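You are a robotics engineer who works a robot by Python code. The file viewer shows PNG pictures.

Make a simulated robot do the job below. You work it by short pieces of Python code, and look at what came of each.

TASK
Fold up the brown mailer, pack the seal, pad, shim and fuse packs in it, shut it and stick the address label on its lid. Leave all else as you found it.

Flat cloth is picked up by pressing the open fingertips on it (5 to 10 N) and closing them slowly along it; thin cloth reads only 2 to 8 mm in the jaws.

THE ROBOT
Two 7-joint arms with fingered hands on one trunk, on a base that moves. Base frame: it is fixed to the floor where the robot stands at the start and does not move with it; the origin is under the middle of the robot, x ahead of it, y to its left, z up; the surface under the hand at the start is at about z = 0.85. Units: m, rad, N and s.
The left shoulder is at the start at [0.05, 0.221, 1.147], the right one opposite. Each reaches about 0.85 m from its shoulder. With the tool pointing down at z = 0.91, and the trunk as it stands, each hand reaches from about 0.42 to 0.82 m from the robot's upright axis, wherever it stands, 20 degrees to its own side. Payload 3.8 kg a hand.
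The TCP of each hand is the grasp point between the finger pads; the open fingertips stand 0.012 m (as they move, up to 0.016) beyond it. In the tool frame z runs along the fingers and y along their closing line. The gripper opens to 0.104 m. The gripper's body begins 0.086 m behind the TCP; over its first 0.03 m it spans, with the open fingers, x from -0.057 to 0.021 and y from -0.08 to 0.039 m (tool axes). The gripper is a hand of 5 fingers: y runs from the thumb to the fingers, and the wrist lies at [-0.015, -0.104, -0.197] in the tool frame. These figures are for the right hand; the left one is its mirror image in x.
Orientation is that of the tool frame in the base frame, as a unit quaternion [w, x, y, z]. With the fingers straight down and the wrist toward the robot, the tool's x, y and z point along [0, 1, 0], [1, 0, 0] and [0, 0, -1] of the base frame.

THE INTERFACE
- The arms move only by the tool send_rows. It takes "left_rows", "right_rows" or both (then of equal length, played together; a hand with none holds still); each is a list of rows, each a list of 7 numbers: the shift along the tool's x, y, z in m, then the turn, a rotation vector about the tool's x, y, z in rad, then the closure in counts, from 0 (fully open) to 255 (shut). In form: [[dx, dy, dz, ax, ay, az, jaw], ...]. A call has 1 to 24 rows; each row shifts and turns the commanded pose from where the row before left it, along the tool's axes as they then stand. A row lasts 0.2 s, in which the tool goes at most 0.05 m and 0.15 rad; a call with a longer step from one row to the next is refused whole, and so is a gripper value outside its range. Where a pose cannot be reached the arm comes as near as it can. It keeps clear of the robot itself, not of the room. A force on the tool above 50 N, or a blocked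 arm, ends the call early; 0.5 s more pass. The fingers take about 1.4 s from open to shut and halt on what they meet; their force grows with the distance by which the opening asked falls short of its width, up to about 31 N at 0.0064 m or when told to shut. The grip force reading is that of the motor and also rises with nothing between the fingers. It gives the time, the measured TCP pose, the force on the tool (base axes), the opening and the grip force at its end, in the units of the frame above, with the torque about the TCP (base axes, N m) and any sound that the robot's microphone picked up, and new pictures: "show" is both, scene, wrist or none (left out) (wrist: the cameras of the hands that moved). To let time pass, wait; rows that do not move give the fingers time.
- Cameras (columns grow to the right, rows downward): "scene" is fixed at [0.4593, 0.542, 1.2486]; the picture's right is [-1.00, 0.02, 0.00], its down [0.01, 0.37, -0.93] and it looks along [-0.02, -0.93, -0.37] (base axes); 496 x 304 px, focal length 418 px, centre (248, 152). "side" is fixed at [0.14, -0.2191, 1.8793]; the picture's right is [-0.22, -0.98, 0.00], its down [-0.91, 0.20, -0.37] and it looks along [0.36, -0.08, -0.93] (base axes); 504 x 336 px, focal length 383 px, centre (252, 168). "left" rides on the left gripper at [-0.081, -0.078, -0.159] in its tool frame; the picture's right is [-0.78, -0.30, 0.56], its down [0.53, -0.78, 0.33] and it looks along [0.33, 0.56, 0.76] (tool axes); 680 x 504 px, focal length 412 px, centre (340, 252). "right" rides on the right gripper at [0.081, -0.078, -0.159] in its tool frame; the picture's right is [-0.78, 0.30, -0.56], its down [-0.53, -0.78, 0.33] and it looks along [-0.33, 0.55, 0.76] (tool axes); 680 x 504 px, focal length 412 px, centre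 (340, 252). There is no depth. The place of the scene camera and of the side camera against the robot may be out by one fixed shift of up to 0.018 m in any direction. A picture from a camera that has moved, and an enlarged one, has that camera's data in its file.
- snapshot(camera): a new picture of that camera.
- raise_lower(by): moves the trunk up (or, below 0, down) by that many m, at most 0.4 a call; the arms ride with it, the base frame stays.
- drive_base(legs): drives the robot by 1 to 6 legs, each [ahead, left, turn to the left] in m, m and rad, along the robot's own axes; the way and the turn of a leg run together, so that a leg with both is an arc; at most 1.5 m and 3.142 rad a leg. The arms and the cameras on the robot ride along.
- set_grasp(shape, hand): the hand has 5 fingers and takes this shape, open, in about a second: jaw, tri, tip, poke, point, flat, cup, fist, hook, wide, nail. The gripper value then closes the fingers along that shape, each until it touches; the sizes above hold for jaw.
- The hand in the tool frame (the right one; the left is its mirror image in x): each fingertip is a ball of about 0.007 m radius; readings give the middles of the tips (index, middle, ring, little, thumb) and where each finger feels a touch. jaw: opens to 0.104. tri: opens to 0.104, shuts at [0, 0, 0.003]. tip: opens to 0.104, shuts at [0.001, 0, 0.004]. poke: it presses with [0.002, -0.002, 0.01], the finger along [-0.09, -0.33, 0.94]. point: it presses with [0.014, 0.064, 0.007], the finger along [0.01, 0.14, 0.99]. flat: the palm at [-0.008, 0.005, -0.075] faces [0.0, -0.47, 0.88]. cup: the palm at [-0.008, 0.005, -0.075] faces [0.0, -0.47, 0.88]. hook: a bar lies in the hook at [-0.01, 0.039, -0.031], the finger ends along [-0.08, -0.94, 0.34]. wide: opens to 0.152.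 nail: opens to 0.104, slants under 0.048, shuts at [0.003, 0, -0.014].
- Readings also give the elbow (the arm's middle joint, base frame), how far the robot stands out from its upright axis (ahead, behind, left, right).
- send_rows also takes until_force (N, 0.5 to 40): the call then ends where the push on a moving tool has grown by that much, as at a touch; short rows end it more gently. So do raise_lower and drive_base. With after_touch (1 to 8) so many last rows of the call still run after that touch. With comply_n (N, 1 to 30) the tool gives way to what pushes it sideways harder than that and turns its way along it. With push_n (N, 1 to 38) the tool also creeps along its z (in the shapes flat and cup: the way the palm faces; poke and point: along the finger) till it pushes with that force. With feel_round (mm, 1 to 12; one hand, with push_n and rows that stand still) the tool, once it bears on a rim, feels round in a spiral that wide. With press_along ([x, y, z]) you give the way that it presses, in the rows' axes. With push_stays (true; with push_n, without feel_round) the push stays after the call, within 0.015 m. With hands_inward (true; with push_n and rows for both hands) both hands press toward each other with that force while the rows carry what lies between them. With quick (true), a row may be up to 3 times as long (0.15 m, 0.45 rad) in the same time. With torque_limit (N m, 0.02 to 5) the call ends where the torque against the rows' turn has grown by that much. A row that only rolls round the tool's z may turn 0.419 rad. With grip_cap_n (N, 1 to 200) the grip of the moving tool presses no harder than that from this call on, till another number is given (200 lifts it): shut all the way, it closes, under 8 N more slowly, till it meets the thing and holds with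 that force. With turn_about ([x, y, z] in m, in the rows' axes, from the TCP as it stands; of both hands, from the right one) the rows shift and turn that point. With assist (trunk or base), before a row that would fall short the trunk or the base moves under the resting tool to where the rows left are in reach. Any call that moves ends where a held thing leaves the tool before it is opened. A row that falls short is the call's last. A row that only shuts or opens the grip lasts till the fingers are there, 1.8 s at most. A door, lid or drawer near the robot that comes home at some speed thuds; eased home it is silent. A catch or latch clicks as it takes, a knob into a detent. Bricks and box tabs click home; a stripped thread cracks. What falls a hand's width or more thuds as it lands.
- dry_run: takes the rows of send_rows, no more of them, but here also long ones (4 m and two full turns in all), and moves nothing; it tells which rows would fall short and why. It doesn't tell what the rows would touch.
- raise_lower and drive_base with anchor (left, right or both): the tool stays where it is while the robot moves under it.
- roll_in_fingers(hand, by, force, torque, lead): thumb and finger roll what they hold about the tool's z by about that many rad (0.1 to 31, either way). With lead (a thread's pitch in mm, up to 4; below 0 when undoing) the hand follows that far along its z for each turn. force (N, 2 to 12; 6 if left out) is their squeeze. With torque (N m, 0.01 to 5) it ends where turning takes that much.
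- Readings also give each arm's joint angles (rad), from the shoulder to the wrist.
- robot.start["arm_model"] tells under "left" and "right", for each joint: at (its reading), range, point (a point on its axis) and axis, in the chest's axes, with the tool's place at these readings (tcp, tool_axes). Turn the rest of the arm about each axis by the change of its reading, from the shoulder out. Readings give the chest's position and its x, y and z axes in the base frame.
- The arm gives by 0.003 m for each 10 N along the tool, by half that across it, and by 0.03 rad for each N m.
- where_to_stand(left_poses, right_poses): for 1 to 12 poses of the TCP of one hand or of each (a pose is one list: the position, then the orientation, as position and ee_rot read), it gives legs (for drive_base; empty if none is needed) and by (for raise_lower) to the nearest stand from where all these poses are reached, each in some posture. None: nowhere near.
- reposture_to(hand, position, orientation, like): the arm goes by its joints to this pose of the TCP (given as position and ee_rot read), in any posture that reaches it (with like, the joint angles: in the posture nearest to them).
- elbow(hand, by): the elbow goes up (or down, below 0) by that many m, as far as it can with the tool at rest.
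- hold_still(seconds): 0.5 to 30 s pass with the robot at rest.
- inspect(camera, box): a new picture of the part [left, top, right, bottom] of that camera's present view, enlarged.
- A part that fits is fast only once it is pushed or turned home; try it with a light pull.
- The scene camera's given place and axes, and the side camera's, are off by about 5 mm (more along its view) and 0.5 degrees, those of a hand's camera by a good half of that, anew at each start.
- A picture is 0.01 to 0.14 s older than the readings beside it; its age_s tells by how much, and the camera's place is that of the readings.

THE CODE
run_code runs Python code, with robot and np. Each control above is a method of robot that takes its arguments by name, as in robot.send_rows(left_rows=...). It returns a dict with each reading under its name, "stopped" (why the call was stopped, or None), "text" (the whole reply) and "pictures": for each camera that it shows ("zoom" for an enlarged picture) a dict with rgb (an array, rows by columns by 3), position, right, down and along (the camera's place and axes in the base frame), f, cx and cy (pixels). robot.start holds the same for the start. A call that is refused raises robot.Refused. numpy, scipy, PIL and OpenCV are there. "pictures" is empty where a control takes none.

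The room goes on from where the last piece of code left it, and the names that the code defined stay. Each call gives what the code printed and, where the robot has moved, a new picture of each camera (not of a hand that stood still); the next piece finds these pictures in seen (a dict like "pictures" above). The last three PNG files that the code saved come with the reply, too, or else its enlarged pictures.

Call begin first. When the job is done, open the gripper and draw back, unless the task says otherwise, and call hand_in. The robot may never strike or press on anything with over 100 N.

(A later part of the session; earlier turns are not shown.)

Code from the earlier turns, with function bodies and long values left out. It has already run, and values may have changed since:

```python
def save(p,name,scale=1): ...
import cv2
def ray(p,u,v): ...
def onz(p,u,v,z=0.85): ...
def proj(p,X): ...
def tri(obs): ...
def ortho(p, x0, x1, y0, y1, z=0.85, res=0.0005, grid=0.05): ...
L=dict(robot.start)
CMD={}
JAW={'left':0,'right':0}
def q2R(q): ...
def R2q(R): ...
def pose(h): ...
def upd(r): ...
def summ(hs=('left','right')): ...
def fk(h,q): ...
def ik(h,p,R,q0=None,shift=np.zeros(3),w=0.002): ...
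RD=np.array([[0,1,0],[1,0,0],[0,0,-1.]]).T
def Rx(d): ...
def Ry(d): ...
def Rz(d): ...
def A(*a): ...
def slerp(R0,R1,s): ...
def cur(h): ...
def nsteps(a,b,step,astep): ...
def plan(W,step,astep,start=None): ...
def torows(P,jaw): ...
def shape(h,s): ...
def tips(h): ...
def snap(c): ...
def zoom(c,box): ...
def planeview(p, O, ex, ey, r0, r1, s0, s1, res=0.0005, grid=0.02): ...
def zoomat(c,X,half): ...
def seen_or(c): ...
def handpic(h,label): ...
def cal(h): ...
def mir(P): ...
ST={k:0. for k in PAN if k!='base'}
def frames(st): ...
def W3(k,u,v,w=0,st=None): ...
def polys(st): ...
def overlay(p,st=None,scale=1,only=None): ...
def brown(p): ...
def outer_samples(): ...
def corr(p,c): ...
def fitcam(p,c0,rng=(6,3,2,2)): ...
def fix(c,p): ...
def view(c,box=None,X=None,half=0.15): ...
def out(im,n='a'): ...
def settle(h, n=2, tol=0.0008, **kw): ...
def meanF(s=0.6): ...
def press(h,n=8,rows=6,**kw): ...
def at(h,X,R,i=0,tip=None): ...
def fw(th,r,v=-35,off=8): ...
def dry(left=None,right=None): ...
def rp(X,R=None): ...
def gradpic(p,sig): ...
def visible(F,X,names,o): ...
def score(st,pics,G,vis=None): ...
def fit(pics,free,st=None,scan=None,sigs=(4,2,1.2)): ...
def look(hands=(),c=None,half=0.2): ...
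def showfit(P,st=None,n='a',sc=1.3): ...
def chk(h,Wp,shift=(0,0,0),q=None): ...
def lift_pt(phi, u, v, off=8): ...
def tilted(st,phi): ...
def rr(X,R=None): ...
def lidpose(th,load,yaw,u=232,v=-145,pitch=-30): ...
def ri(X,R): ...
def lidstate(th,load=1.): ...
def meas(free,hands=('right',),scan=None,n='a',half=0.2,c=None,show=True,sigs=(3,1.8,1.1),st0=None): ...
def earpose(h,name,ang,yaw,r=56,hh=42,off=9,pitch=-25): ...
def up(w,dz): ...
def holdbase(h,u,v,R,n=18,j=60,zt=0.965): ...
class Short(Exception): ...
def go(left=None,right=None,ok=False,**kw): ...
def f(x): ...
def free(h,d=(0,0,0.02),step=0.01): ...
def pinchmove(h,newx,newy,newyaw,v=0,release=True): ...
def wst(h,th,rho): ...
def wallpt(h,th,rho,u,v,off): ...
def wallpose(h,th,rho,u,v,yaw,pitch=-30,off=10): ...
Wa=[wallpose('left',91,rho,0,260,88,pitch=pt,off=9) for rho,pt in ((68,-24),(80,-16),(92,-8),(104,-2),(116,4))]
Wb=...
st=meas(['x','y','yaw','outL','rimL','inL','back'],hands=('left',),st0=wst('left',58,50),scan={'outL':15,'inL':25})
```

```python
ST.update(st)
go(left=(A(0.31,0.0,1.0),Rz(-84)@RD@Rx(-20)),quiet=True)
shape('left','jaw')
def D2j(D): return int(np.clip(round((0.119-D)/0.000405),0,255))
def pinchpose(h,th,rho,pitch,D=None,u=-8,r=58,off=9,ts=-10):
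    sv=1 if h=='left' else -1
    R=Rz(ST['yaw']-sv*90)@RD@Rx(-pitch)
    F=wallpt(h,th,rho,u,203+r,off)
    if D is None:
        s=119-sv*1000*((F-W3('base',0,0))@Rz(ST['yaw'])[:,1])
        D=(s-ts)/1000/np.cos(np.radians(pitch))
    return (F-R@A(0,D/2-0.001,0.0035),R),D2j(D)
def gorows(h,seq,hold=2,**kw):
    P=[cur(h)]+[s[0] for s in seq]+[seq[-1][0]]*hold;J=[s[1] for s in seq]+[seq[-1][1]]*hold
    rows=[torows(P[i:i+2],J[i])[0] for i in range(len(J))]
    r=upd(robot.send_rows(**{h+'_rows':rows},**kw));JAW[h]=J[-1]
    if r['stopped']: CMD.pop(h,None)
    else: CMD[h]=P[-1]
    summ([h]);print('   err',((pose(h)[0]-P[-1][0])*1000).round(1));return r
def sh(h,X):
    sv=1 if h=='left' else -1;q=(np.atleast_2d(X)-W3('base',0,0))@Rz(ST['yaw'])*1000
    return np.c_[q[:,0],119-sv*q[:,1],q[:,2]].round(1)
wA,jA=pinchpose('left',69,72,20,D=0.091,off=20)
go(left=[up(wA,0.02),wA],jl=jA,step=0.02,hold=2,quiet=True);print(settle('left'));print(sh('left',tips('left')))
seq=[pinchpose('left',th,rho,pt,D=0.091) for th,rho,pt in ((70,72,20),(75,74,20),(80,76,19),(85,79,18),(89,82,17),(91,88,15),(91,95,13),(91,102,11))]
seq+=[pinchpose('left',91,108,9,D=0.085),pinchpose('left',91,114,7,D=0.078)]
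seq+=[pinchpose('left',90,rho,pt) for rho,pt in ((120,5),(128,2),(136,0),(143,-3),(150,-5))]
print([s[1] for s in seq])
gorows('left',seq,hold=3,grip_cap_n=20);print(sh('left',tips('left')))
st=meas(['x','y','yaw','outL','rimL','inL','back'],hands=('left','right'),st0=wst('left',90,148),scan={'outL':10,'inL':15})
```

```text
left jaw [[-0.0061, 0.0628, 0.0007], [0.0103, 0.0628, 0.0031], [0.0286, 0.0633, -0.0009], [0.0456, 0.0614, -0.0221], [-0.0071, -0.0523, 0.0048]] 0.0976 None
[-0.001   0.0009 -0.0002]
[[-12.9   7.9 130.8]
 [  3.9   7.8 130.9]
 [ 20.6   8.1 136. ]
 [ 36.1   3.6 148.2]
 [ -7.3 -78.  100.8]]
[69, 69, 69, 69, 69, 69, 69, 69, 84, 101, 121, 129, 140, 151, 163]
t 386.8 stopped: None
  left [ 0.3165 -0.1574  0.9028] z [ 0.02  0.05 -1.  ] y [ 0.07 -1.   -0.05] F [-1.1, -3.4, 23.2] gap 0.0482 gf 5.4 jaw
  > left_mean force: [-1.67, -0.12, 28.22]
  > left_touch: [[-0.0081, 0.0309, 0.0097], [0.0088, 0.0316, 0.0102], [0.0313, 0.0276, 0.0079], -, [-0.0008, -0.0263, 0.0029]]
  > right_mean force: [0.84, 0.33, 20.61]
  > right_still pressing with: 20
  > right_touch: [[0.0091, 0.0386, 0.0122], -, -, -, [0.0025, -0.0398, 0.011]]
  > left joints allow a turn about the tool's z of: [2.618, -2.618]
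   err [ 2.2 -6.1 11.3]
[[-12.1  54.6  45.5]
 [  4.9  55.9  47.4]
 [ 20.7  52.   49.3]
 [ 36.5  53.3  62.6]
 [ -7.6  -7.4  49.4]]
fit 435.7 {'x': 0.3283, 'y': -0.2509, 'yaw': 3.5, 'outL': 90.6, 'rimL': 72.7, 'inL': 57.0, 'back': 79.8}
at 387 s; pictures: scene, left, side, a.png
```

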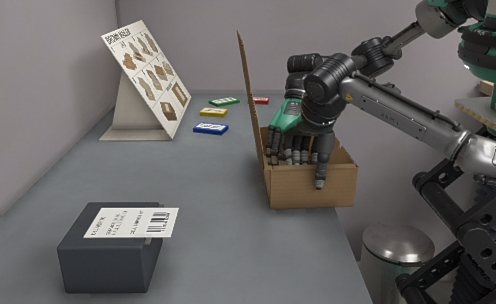

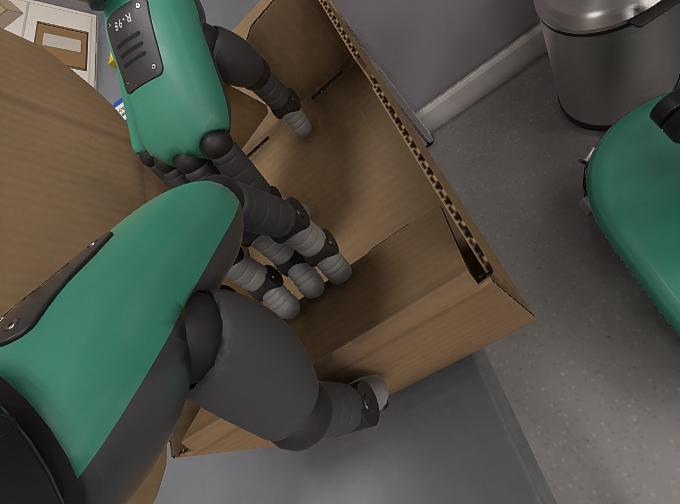

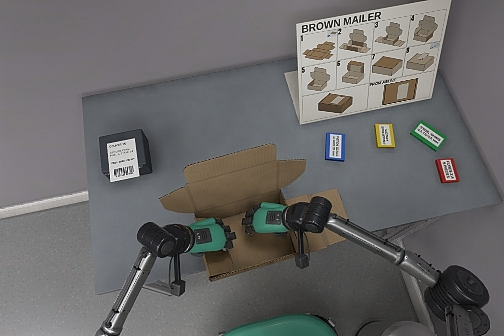

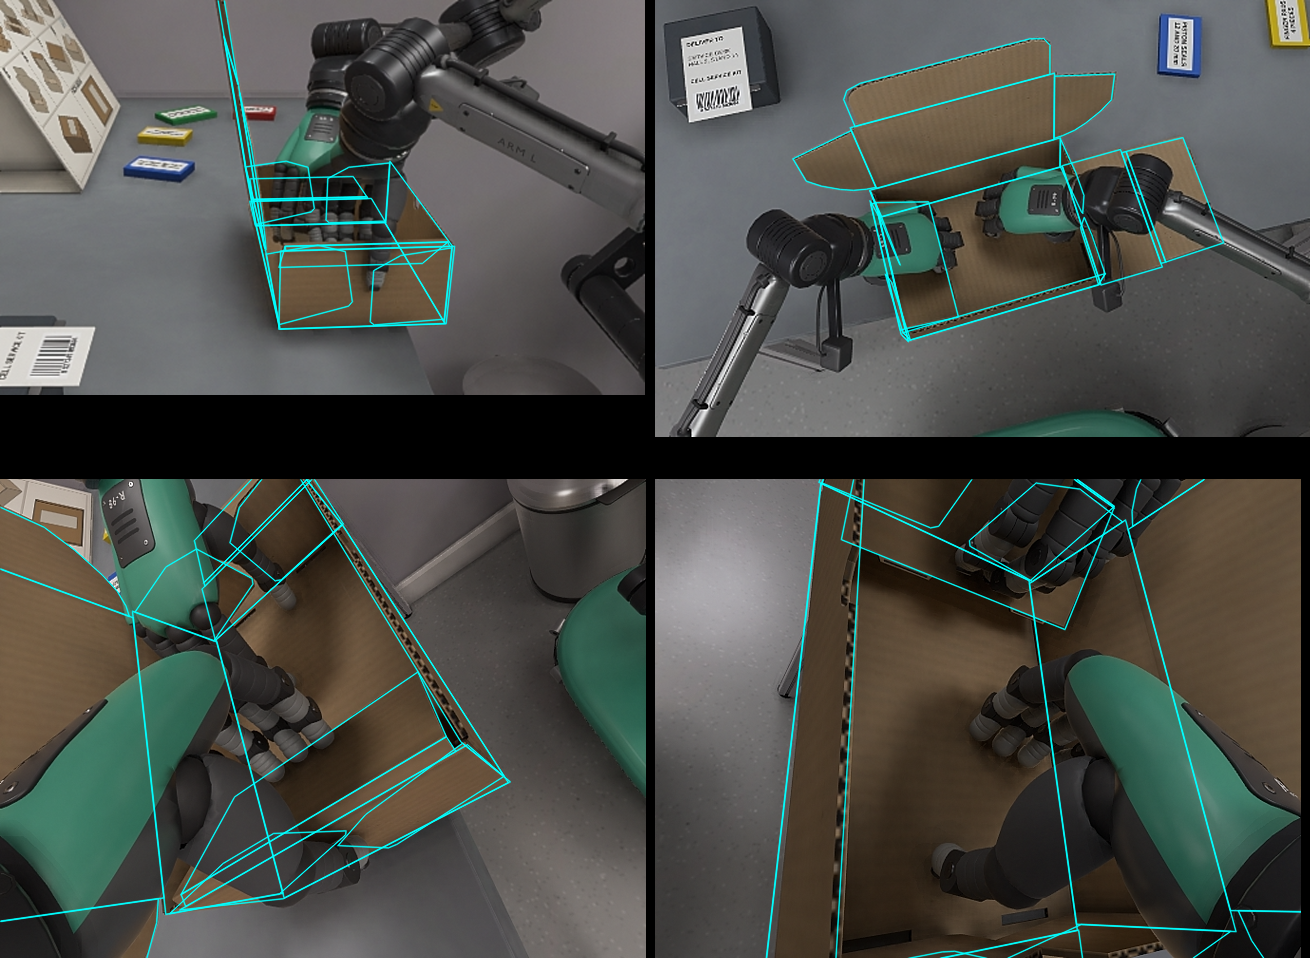

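```python
p1=view('left',[400,180,560,330]);p2=view('left',[120,370,300,504]);p3=view('side',X=W3('base',40,100,70),half=0.06)
out(np.hstack([p1['rgb'],p2['rgb']]),'a')
out(np.hstack([p3['rgb'],cv2.resize(view('scene',X=W3('base',40,119,60),half=0.05)['rgb'],(548,336))]),'b')
w,j=pinchpose('left',90,128,2)
gorows('left',[((cur('left')[0]+A(0,0,0.006),cur('left')[1]),163),(w,129)],hold=3)
print(sh('left',tips('left')))
```

```text
t 387.9 stopped: None
  left [ 0.3169 -0.1598  0.907 ] z [ 0.01 -0.04 -1.  ] y [ 0.06 -1.    0.04] F [-0.5, 0.3, 0.3] gap 0.0523 gf 0.0 jaw
  > left_mean force: [-0.65, 0.94, 1.44]
  > left_touch: [-, [0.0117, 0.0316, 0.0115], -, -, [0.0004, -0.028, 0.0029]]
  > right_mean force: [-0.4, -0.38, 19.98]
  > right_still pressing with: 20
  > right_touch: [[0.0104, 0.0379, 0.0118], -, -, -, [0.0038, -0.0408, 0.0109]]
  > left joints allow a turn about the tool's z of: [2.618, -2.443]
   err [ 2.2 -1.9  0.6]
[[-11.8  59.5  52.9]
 [  5.7  59.4  51.9]
 [ 22.3  59.1  56.7]
 [ 37.4  61.1  68. ]
 [ -5.9  -8.5  50. ]]
at 388 s; pictures: scene, left, side, a.png, b.png
```

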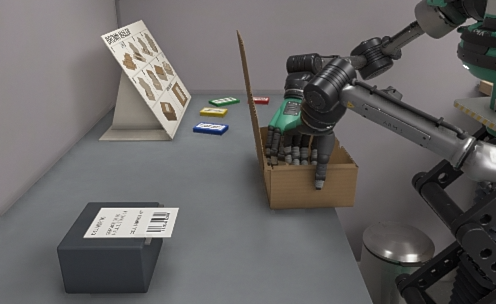

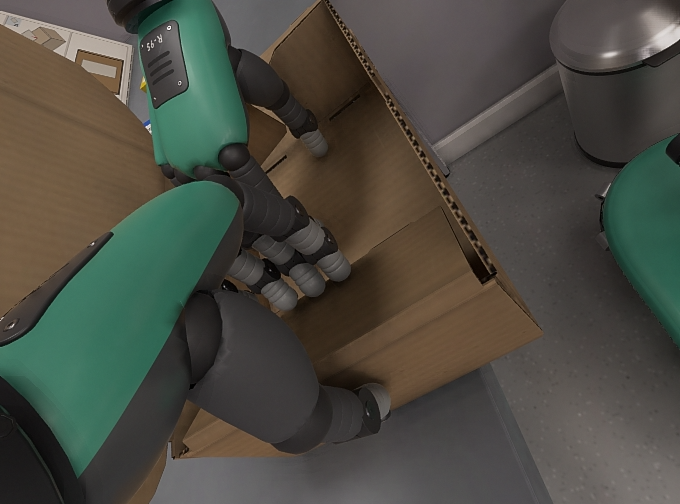

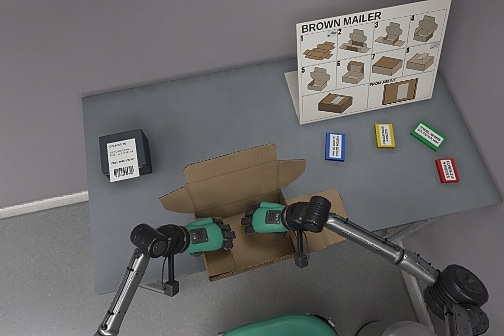

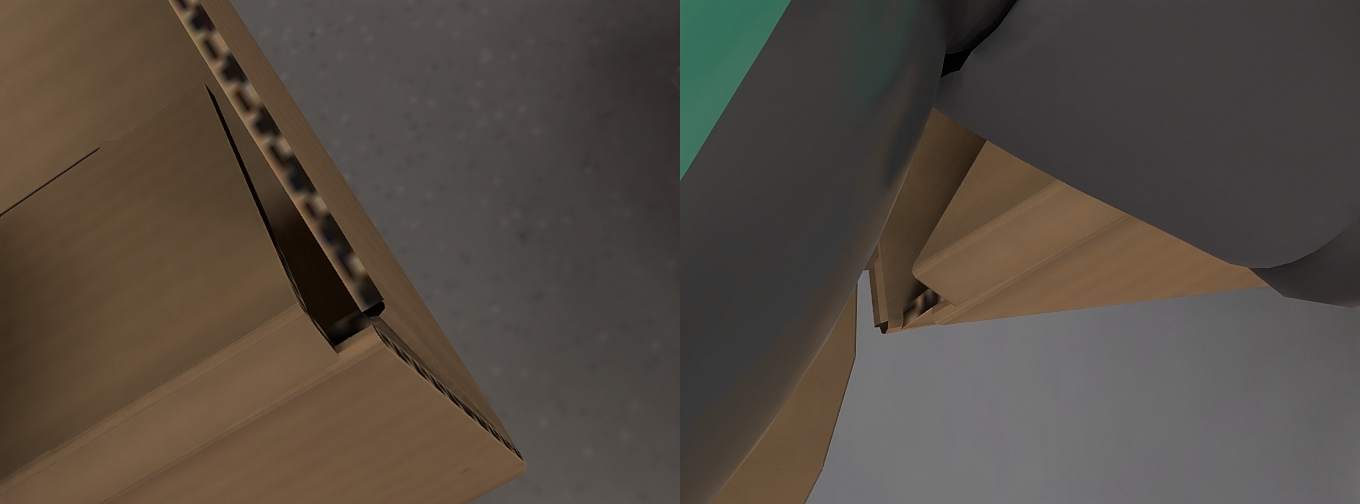

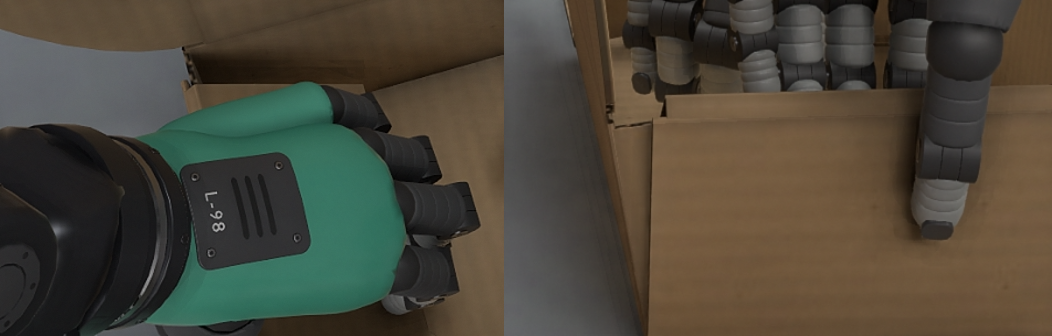

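```python
seq=[pinchpose('left',91,rho,pt,D=D) for rho,pt,D in ((118,5,0.078),(108,9,0.091),(98,12,0.091))]+[pinchpose('left',th,rho,pt,D=0.091,off=o) for th,rho,pt,o in ((86,88,15,12),(78,80,18,18),(69,72,20,25),(69,66,20,40))]
gorows('left',seq,hold=1)
st=meas(['x','y','yaw','outL','rimL','inL','back'],hands=('left',),st0=wst('left',70,90),scan={'outL':12,'inL':25},n='a');ST.update(x=st['x'],y=st['y'],yaw=st['yaw'],back=st['back'])
RN=Rz(ST['yaw']-88)@RD@Rx(-35);TIX=np.array(L['left_fingertips'][0])
def nud(u,v,hh): return at('left',W3('base',u,v,hh),RN,tip=TIX)
Wn=[nud(20,205,175),nud(135,205,168),nud(135,145,165)]
dry(left=Wn+[nud(68,145,165)])
```

```text
t 389.9 stopped: None
  left [ 0.3101 -0.0786  0.9853] z [ 0.03 -0.34 -0.94] y [ 0.06 -0.94  0.34] F [0.6, -0.6, -0.2] gap 0.0765 gf 0.0 jaw
  > right_still pressing with: 20
  > right_touch: [[0.0097, 0.038, 0.0122], -, -, -, [0.0044, -0.0409, 0.011]]
  > left joints allow a turn about the tool's z of: [2.269, -3.491]
   err [ 0.4 -1.7 -2.8]
fit 494.5 {'x': 0.3284, 'y': -0.2524, 'yaw': 3.6, 'outL': 68.4, 'rimL': 44.3, 'inL': 49.3, 'back': 79.7}
every row is in reach
at 390 s; pictures: scene, left, side, a.png
```

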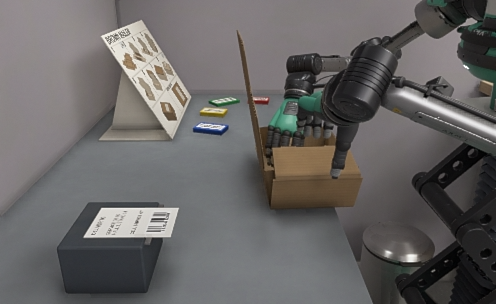

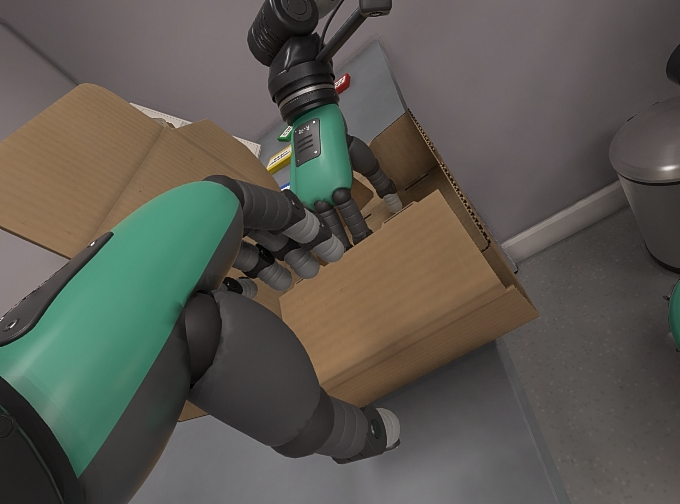

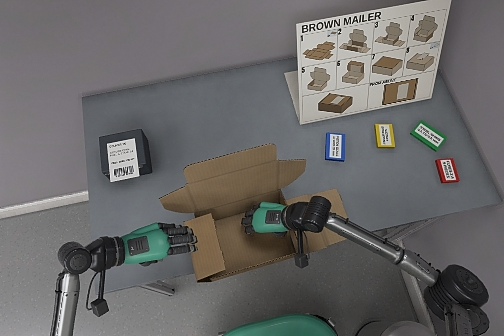

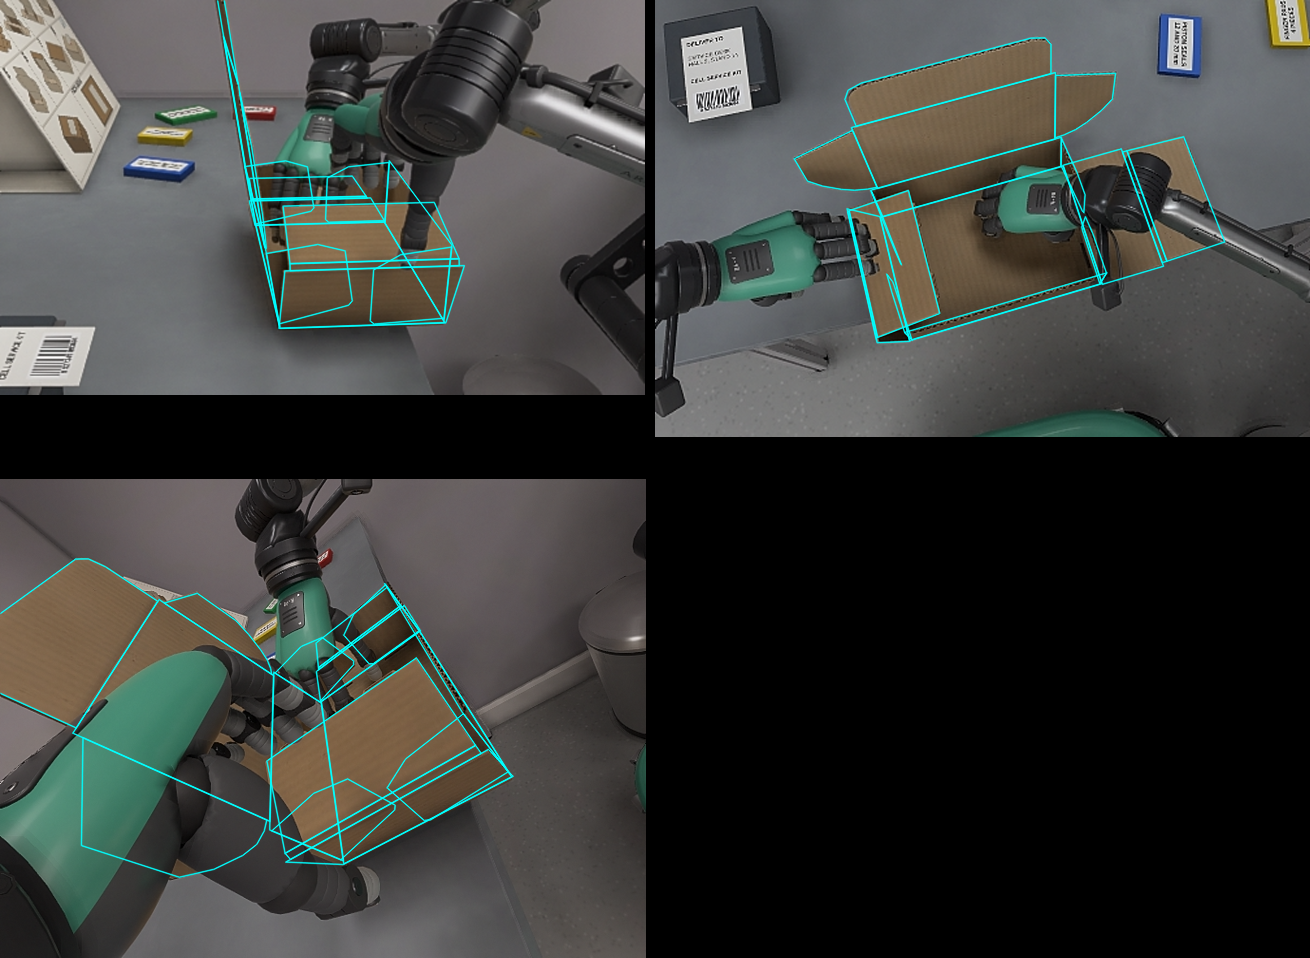

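```python
go(left=Wn,step=0.02,hold=1,quiet=True)
go(left=[nud(90,145,165),nud(66,145,165)],step=0.006,hold=3)
st=meas(['x','y','yaw','back','lid','dustL'],hands=(),st0={**wst('left',68,93),'back':90,'lid':4,'dustL':4},scan={'back':6,'lid':8},n='a')
meanF(12)
go(left=[nud(100,145,165),nud(125,145,165),nud(125,205,168)],step=0.006,hold=1,quiet=True)
st=meas(['x','y','yaw','back','lid','earBL'],hands=('left',),st0={**wst('left',68,93),'back':86},scan={'back':6,'earBL':12},n='b')
```

```text
t 397.0 stopped: None
  left [ 0.3887 -0.0637  0.9937] z [ 0.06 -0.58 -0.82] y [ 0.08 -0.81  0.58] F [1.5, -0.1, 0.5] gap 0.0779 gf 0.0 jaw
  > left_mean force: [2.02, -0.29, -0.43]
  > left_touch: [[-0.0113, 0.0457, 0.0053], -, -, -, -]
  > right_mean force: [-1.02, -0.44, 20.16]
  > right_still pressing with: 20
  > right_touch: [[0.0094, 0.0385, 0.0125], [-0.0069, 0.0355, 0.0114], -, -, [0.0036, -0.0411, 0.011]]
  > left joints allow a turn about the tool's z of: [1.745, -4.014]
   err left [ 1.   0.7 -0.3] mm 0.3 deg  q [0.6, 0.682, -0.223, 1.405, 1.957, -1.499, -1.274]
fit 304.3 {'x': 0.329, 'y': -0.2529, 'yaw': 3.8, 'back': 90.5, 'lid': 8.8, 'dustL': 0.9}
fit 411.3 {'x': 0.3284, 'y': -0.2524, 'yaw': 3.6, 'back': 86.5, 'lid': 0.9, 'earBL': 82.3}
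at 414 s; pictures: scene, left, side, a.png, b.png
```

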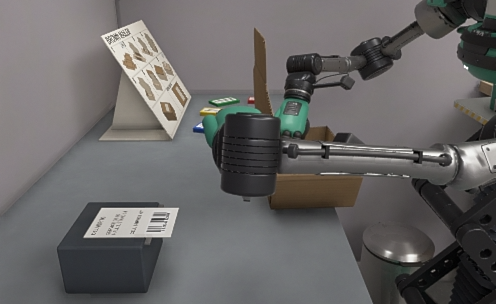

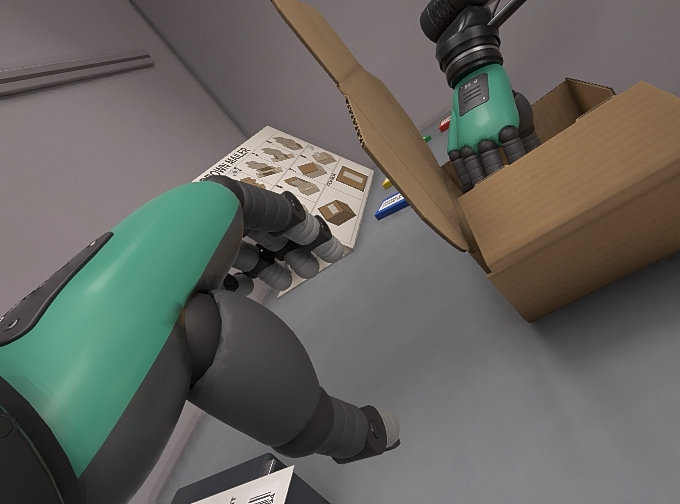

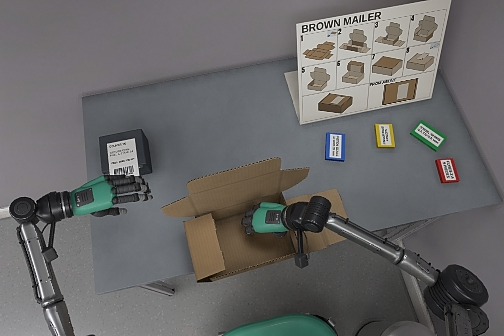

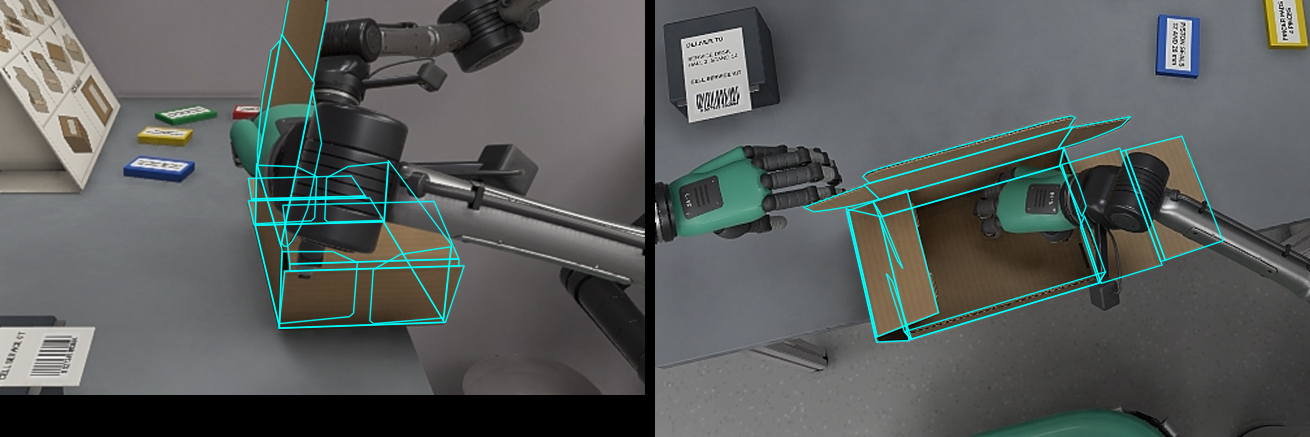

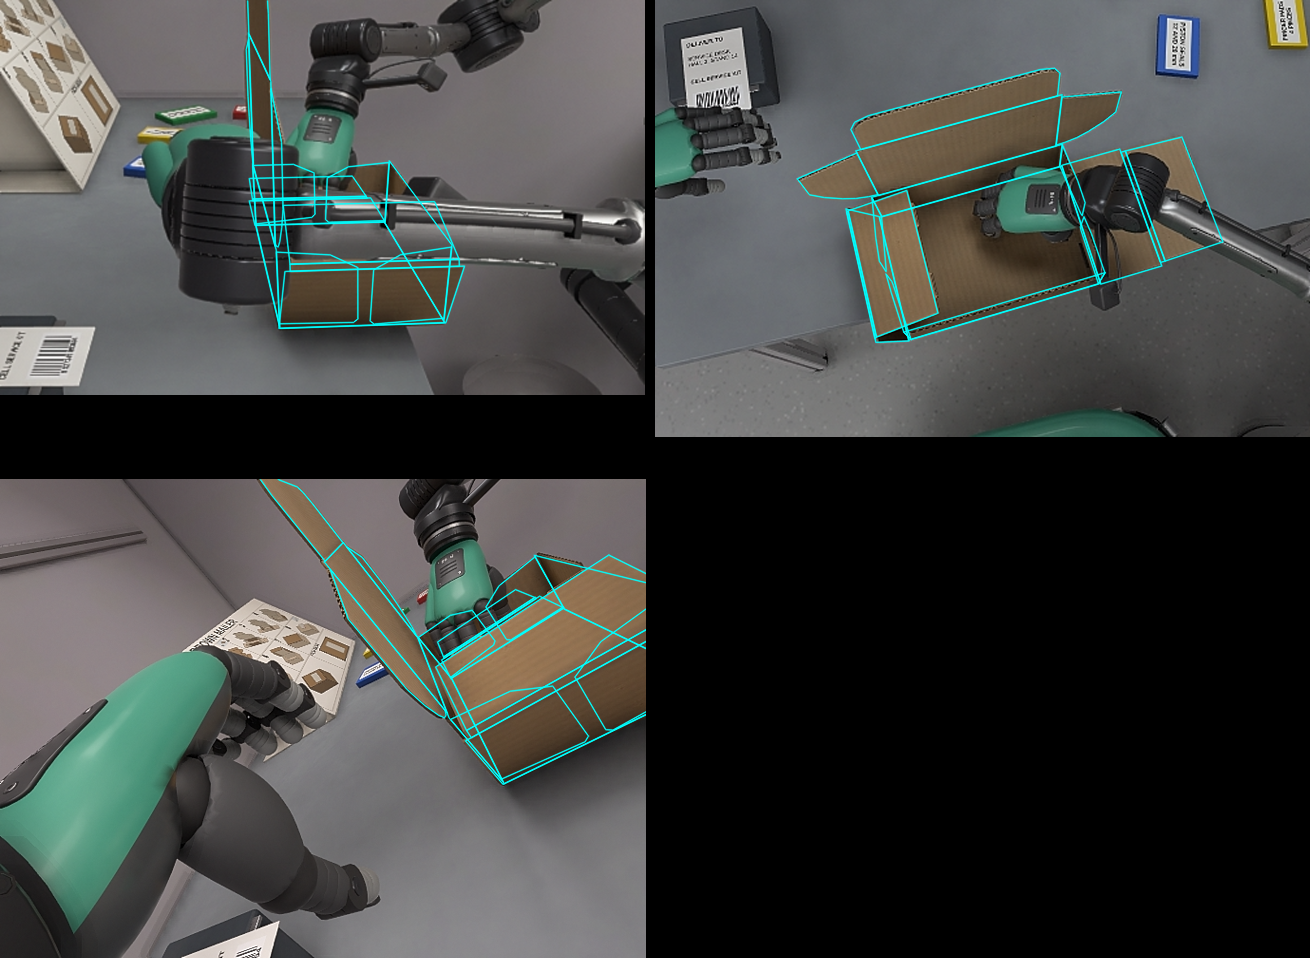

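```python
ST.update(x=st['x'],y=st['y'],yaw=st['yaw'],back=86.5,lid=1)
p=view('right',[150,0,510,200])
im=p['rgb'].astype(float);im=(255*(im/255)**0.6).astype(np.uint8);p['rgb']=im
S={**wst('left',68,93),'earBL':95,'earFL':88}
out(np.vstack([im,overlay(p,S,only=['earBL','earFL','base'])]),'a')
```

```text
at 414 s; pictures: a.png
```

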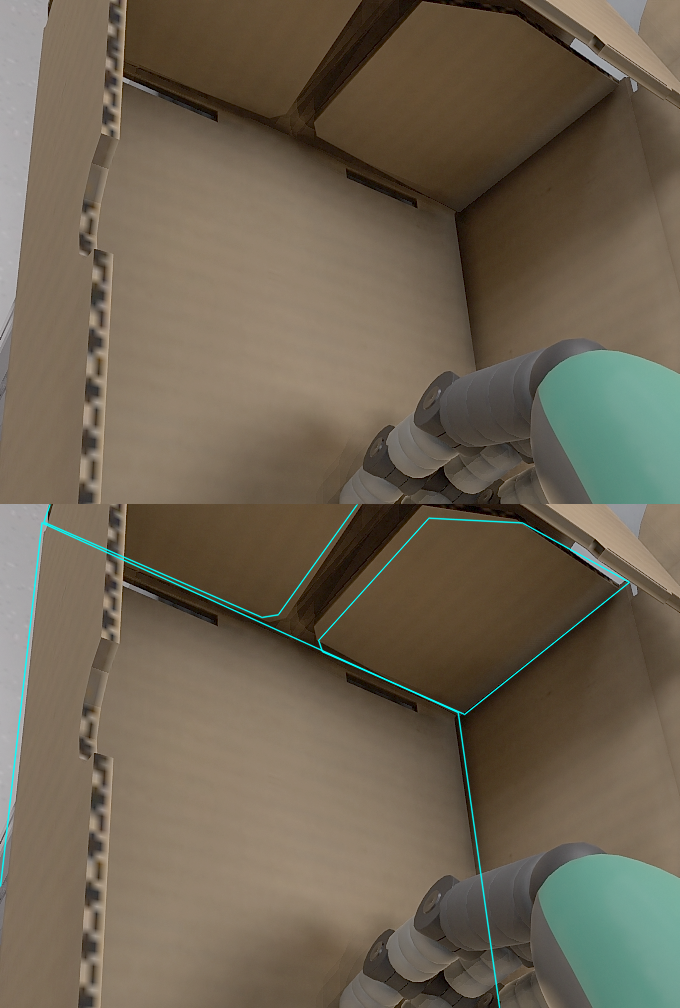

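```python
wA,jA=pinchpose('left',68,92,18,D=0.091,off=22)
go(left=[nud(10,205,175),up(wA,0.025),wA],step=0.02,hold=1,quiet=True);print(settle('left'))
seq=[pinchpose('left',th,rho,pt,D=0.091) for th,rho,pt in ((70,92,17),(75,92,16),(80,93,15),(85,94,14),(89,96,13),(91,102,11))]
seq+=[pinchpose('left',91,108,9,D=0.085),pinchpose('left',91,114,7,D=0.078),pinchpose('left',90,120,5)]
gorows('left',seq,hold=2);print(sh('left',tips('left')))
seq=[pinchpose('left',90,rho,pt) for rho,pt in ((128,2),(136,0),(143,-3),(150,-5))]
gorows('left',seq,hold=3,until_force=9);print(sh('left',tips('left')))
st=meas(['x','y','yaw','outL','rimL','inL','back'],hands=('left','right'),st0=wst('left',90,140),scan={'outL':10,'inL':15},show=False)
p1=view('left',[400,180,560,330]);p2=view('left',[120,370,300,504])
out(np.hstack([p1['rgb'],p2['rgb']]),'a')
```

```text
[ 0.0011  0.0003 -0.0002]
t 420.7 stopped: None
  left [ 0.3125 -0.1572  0.9116] z [ 0.   -0.08 -1.  ] y [ 0.07 -0.99  0.08] F [-0.9, 6.8, 1.4] gap 0.045 gf 4.1 jaw
  > left_mean force: [-0.97, 4.81, 1.1]
  > left_touch: [[-0.0066, 0.0235, 0.0075], [0.015, 0.0257, 0.0116], -, -, [0.0001, -0.0258, 0.0034]]
  > right_mean force: [-0.26, -1.11, 19.56]
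  > right_still pressing with: 20
  > right_touch: [[0.0082, 0.0382, 0.0119], -, -, -, [0.0046, -0.0407, 0.0111]]
  > left joints allow a turn about the tool's z of: [2.618, -2.443]
   err [-2.1  2.6 -0.7]
[[-15.1  50.2  58.6]
 [  1.3  50.8  59.3]
 [ 18.2  50.   61.8]
 [ 33.2  50.9  72.8]
 [-10.3  -8.   53.8]]
t 422.7 stopped: None
  left [ 0.3129 -0.1482  0.8922] z [-0.01  0.09 -1.  ] y [ 0.07 -0.99 -0.09] F [-1.5, 3.6, 2.5] gap 0.0334 gf 2.7 jaw
  > left_mean force: [-0.16, 3.36, 2.12]
  > left_touch: [[-0.0064, 0.0159, 0.0072], -, -, -, [-0.0001, -0.0178, 0.0016]]
  > right_mean force: [-0.3, -0.95, 19.24]
  > right_still pressing with: 20
  > right_touch: [[0.0095, 0.0379, 0.0119], -, -, -, [0.0041, -0.0416, 0.0109]]
  > left joints allow a turn about the tool's z of: [2.618, -2.094]
   err [-1.2  3.5  0.7]
[[-15.   34.5  33.9]
 [  2.1  35.3  35.5]
 [ 18.2  32.3  38.4]
 [ 34.7  36.   50.2]
 [ -9.5  -9.8  40.4]]
fit 434.2 {'x': 0.3289, 'y': -0.2516, 'yaw': 3.7, 'outL': 91.2, 'rimL': 69.6, 'inL': 84.3, 'back': 86.5}
at 423 s; pictures: scene, left, side, a.png
```

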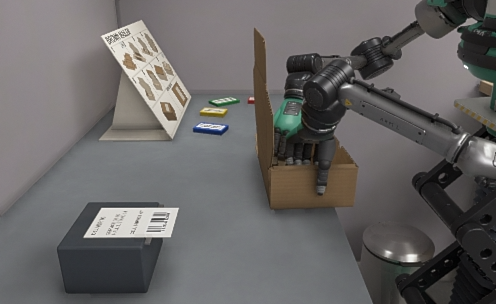

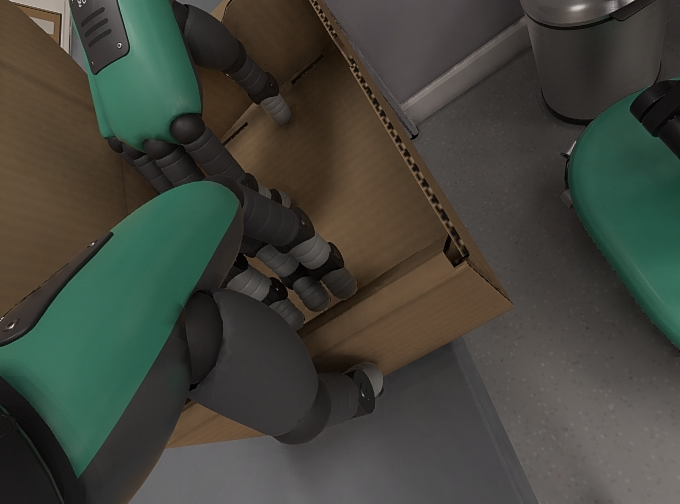

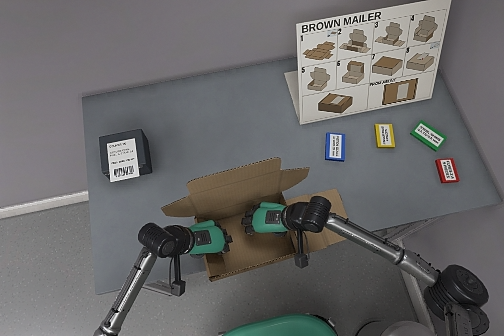

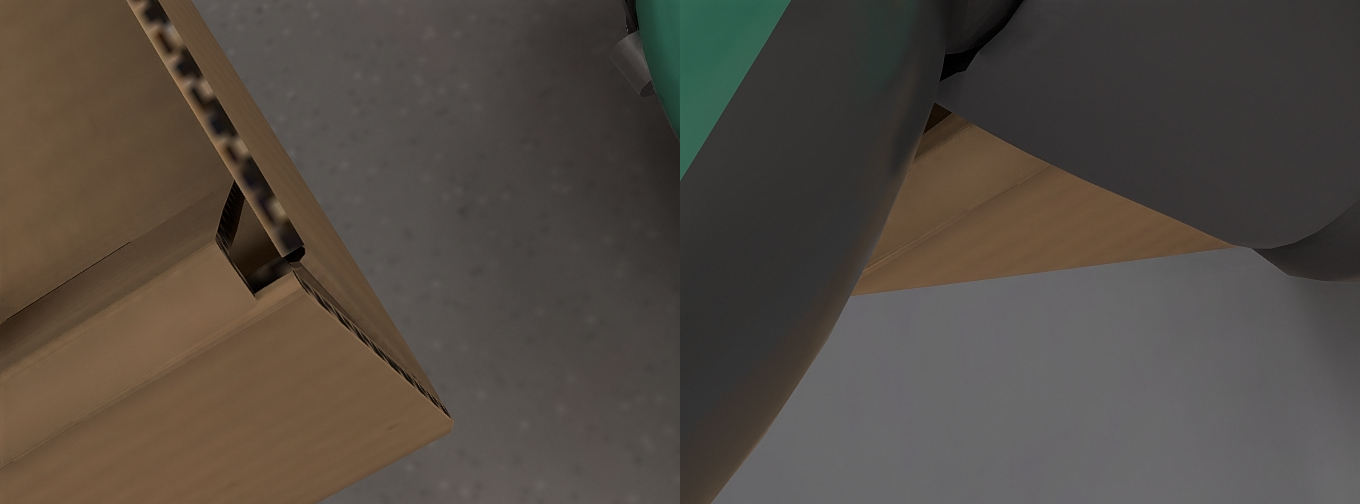

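```python
seq=[]
for rho,pt,j in ((157,-7,172),(164,-8,186),(170,-9,200),(176,-9,214),(180,-9,226)):
    w,_=pinchpose('left',90,rho,pt);seq.append((w,j))
gorows('left',seq,hold=3,until_force=12);print(sh('left',tips('left')))
p1=view('right',[150,0,510,200]);p2=view('left',[400,180,560,330])
def gam(p,g=0.65): return (255*(np.asarray(p['rgb'])/255.)**g).astype(np.uint8)
out(np.hstack([gam(p1),gam(p2)]),'a')
```

```text
t 425.1 stopped: None
  left [ 0.3099 -0.1359  0.8763] z [-0.02  0.16 -0.99] y [ 0.06 -0.99 -0.16] F [-1.4, 5.2, 2.3] gap 0.0164 gf 19.1 jaw
  > left_mean force: [-0.2, 3.23, 2.02]
  > left_touch: [[-0.0042, 0.0063, 0.0024], [0.0108, 0.0057, 0.0026], -, -, [-0.0016, -0.0041, 0.0001]]
  > right_mean force: [-0.27, -0.85, 19.68]
  > right_still pressing with: 20
  > right_touch: [[0.0087, 0.0382, 0.0116], -, -, -, [0.004, -0.0414, 0.0119]]
  > left joints allow a turn about the tool's z of: [2.618, -2.618]
   err [-3.3  2.3 -1. ]
[[-16.9  11.1  20.5]
 [ -0.1  13.1  21.3]
 [ 15.7  17.5  22.7]
 [ 31.3  16.1  33.6]
 [-12.   -6.7  24.5]]
at 425 s; pictures: scene, left, side, a.png
```

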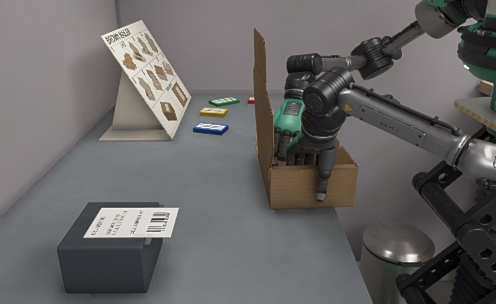

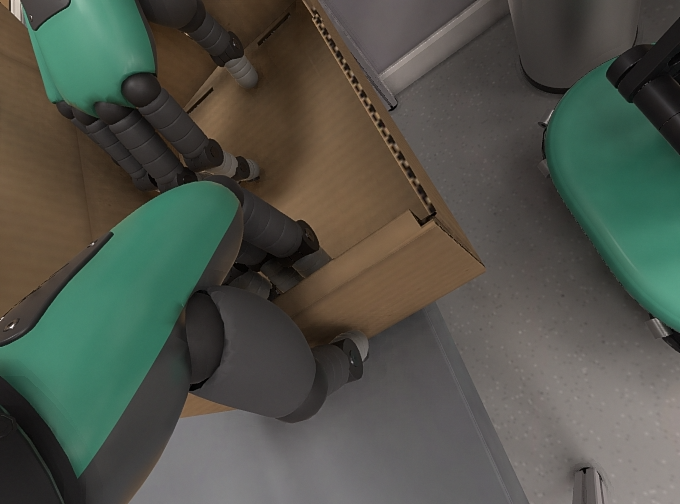

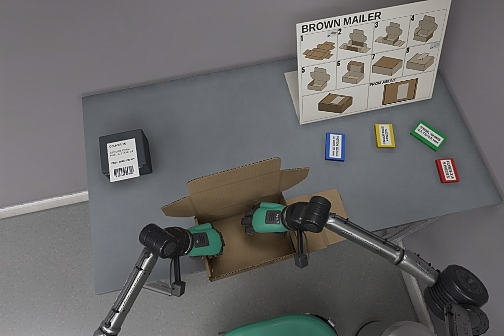

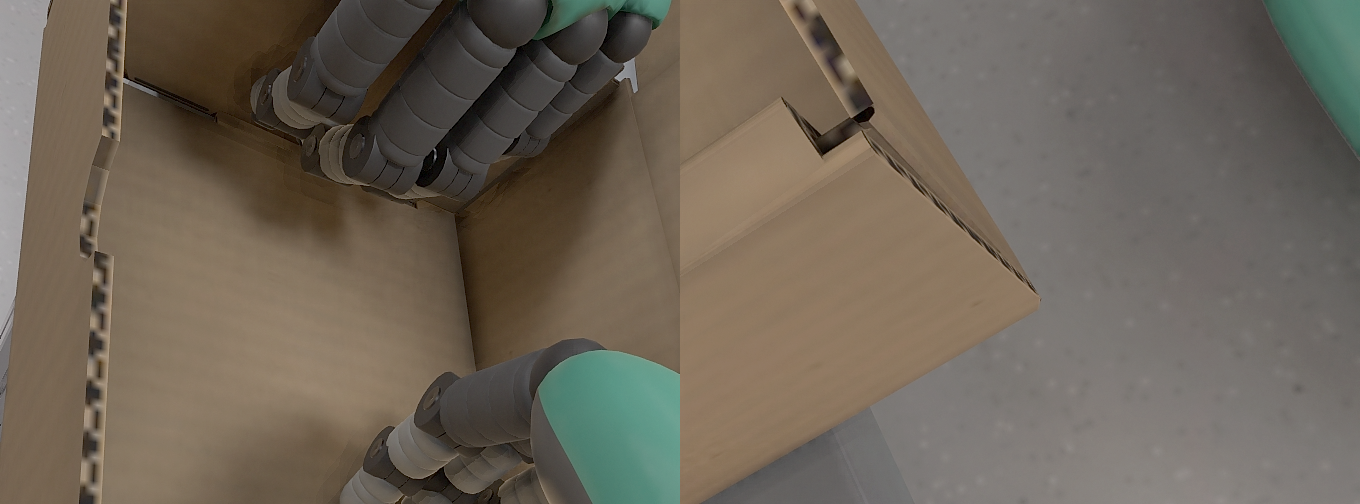

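```python
print(L['text'])
p1=view('right',[200,10,300,85]);p2=view('right',[310,45,410,120])
out(np.hstack([gam(p1,0.5),gam(p2,0.5)]),'a')
out(np.hstack([view('scene',X=W3('base',60,119,75),half=0.03)['rgb'],view('scene',X=W3('base',-60,119,75),half=0.03)['rgb']]),'b')
```

```text
time: 425.1
left_position: [0.3099, -0.1359, 0.8763]
left_ee_rot: [-0.079, 0.996, 0.032, -0.005]
left_contact_force: [-1.4, 5.2, 2.3]
left_mean force: [-0.2, 3.23, 2.02]
left_moment: [0.02, -0.02, 0.03]
left_finger_gap: 0.0164
left_gripper_force: 19.1
left_shape: jaw
left_fingertips: [[-0.0057, 0.0101, 0.0023], [0.0111, 0.0119, 0.0011], [0.0268, 0.016, -0.0011], [0.0424, 0.013, -0.0117], [-0.0008, -0.0081, 0.0011]]
left_touch: [[-0.0042, 0.0063, 0.0024], [0.0108, 0.0057, 0.0026], -, -, [-0.0016, -0.0041, 0.0001]]
left_joint angles: [0.641, 0.712, -0.707, 1.845, 1.25, -1.447, -0.759]
left_elbow: [0.0645, 0.135, 1.0305]
right_position: [0.337, -0.2975, 0.864]
right_ee_rot: [0.005, 0.188, 0.982, 0.003]
right_contact_force: [-0.2, -1.0, 19.8]
right_mean force: [-0.27, -0.85, 19.68]
right_still pressing with: 20
right_moment: [-0.05, 0.14, 0.0]
right_finger_gap: 0.0573
right_gripper_force: 0.4
right_shape: jaw
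right_fingertips: [[0.0061, 0.0355, 0.0037], [-0.0112, 0.0362, 0.0033], [-0.0269, 0.037, -0.0001], [-0.0417, 0.039, -0.0123], [-0.0004, -0.0366, 0.003]]
right_touch: [[0.0087, 0.0382, 0.0116], -, -, -, [0.004, -0.0414, 0.0119]]
right_joint angles: [0.731, 0.651, -0.93, 1.824, 1.101, -1.087, -0.339]
right_elbow: [0.0879, -0.642, 1.0304]
left joints allow a turn about the tool's z of: [2.618, -2.618]
trunk travel left (down, up): [-0.291, 0.165]
robot x, y, heading: [-0.11, -0.2632, 0.007]
stands out: [0.512, 0.356, 0.478, 0.456]
chest position: [-0.1199, -0.2631, 1.22]
chest axes: [[0.9975, 0.0031, -0.0712], [-0.0031, 1.0, -0.0007], [0.0712, 0.0009, 0.9975]]
at 425 s; pictures: a.png, b.png
```

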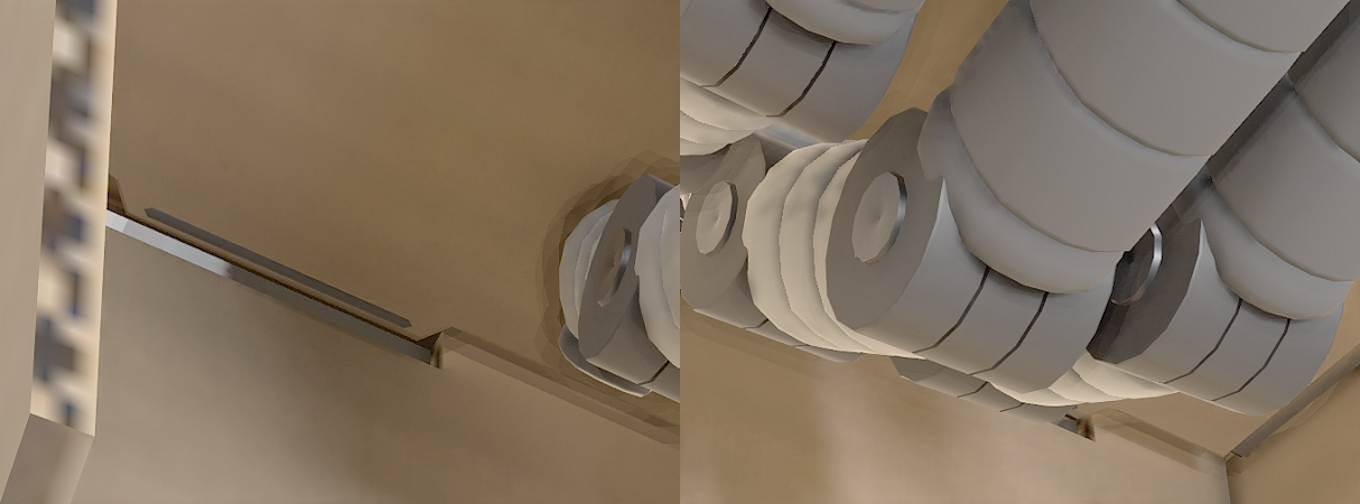

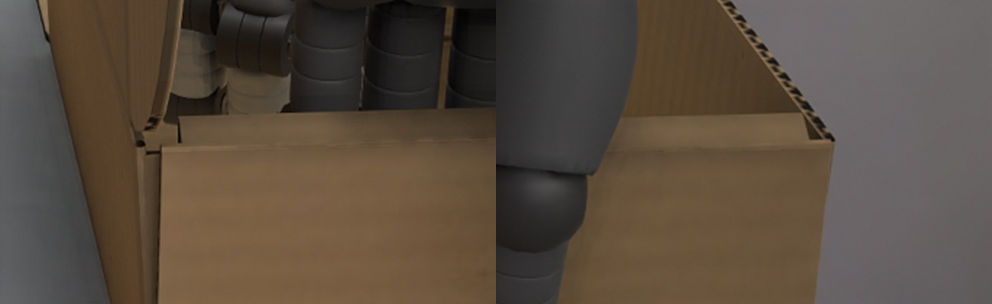

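```python
for i in range(4):
    p,R=cur('left')
    go(left=(p+A(0,0,-0.002),R),hold=3,ok=True,quiet=True)
    print(i,L['left_mean force'],L['left_position'],L['left_gripper_force'],[l for l in L['text'].split('\n') if 'sound' in l or 'click' in l or 'heard' in l]);print(sh('left',tips('left'))[[0,1,4]].ravel())
    if 'click' in L['text'] or L['left_mean force'][2]>25: break
p1=view('right',[200,10,300,85]);p2=view('scene',X=W3('base',-60,119,75),half=0.03)
out(np.hstack([gam(p1,0.5),cv2.resize(p2['rgb'],(822,504))]),'a')
```

```text
0 [-1.45, 3.42, 4.96] [0.3116, -0.1375, 0.8753] 3.4 []
[-15.4  13.1  18.9   1.6  14.8  18.1 -10.3  -9.7  22.4]
1 [-0.84, 1.9, 1.35] [0.3117, -0.1376, 0.8733] 3.3 []
[-15.3  13.2  16.9   1.5  13.3  15.7 -10.2  -9.6  20.4]
2 [0.24, -0.29, 0.96] [0.3116, -0.1383, 0.8709] 0.7 []
[-15.2  15.6  12.9   1.5  15.3  12.8  -9.5  -9.1  17.4]
3 [-0.35, 0.63, 1.31] [0.3111, -0.1384, 0.87] 0.1 []
[-15.9  14.5  11.5   1.   15.4  11.9 -10.  -10.4  17.2]
at 430 s; pictures: scene, left, side, a.png
```

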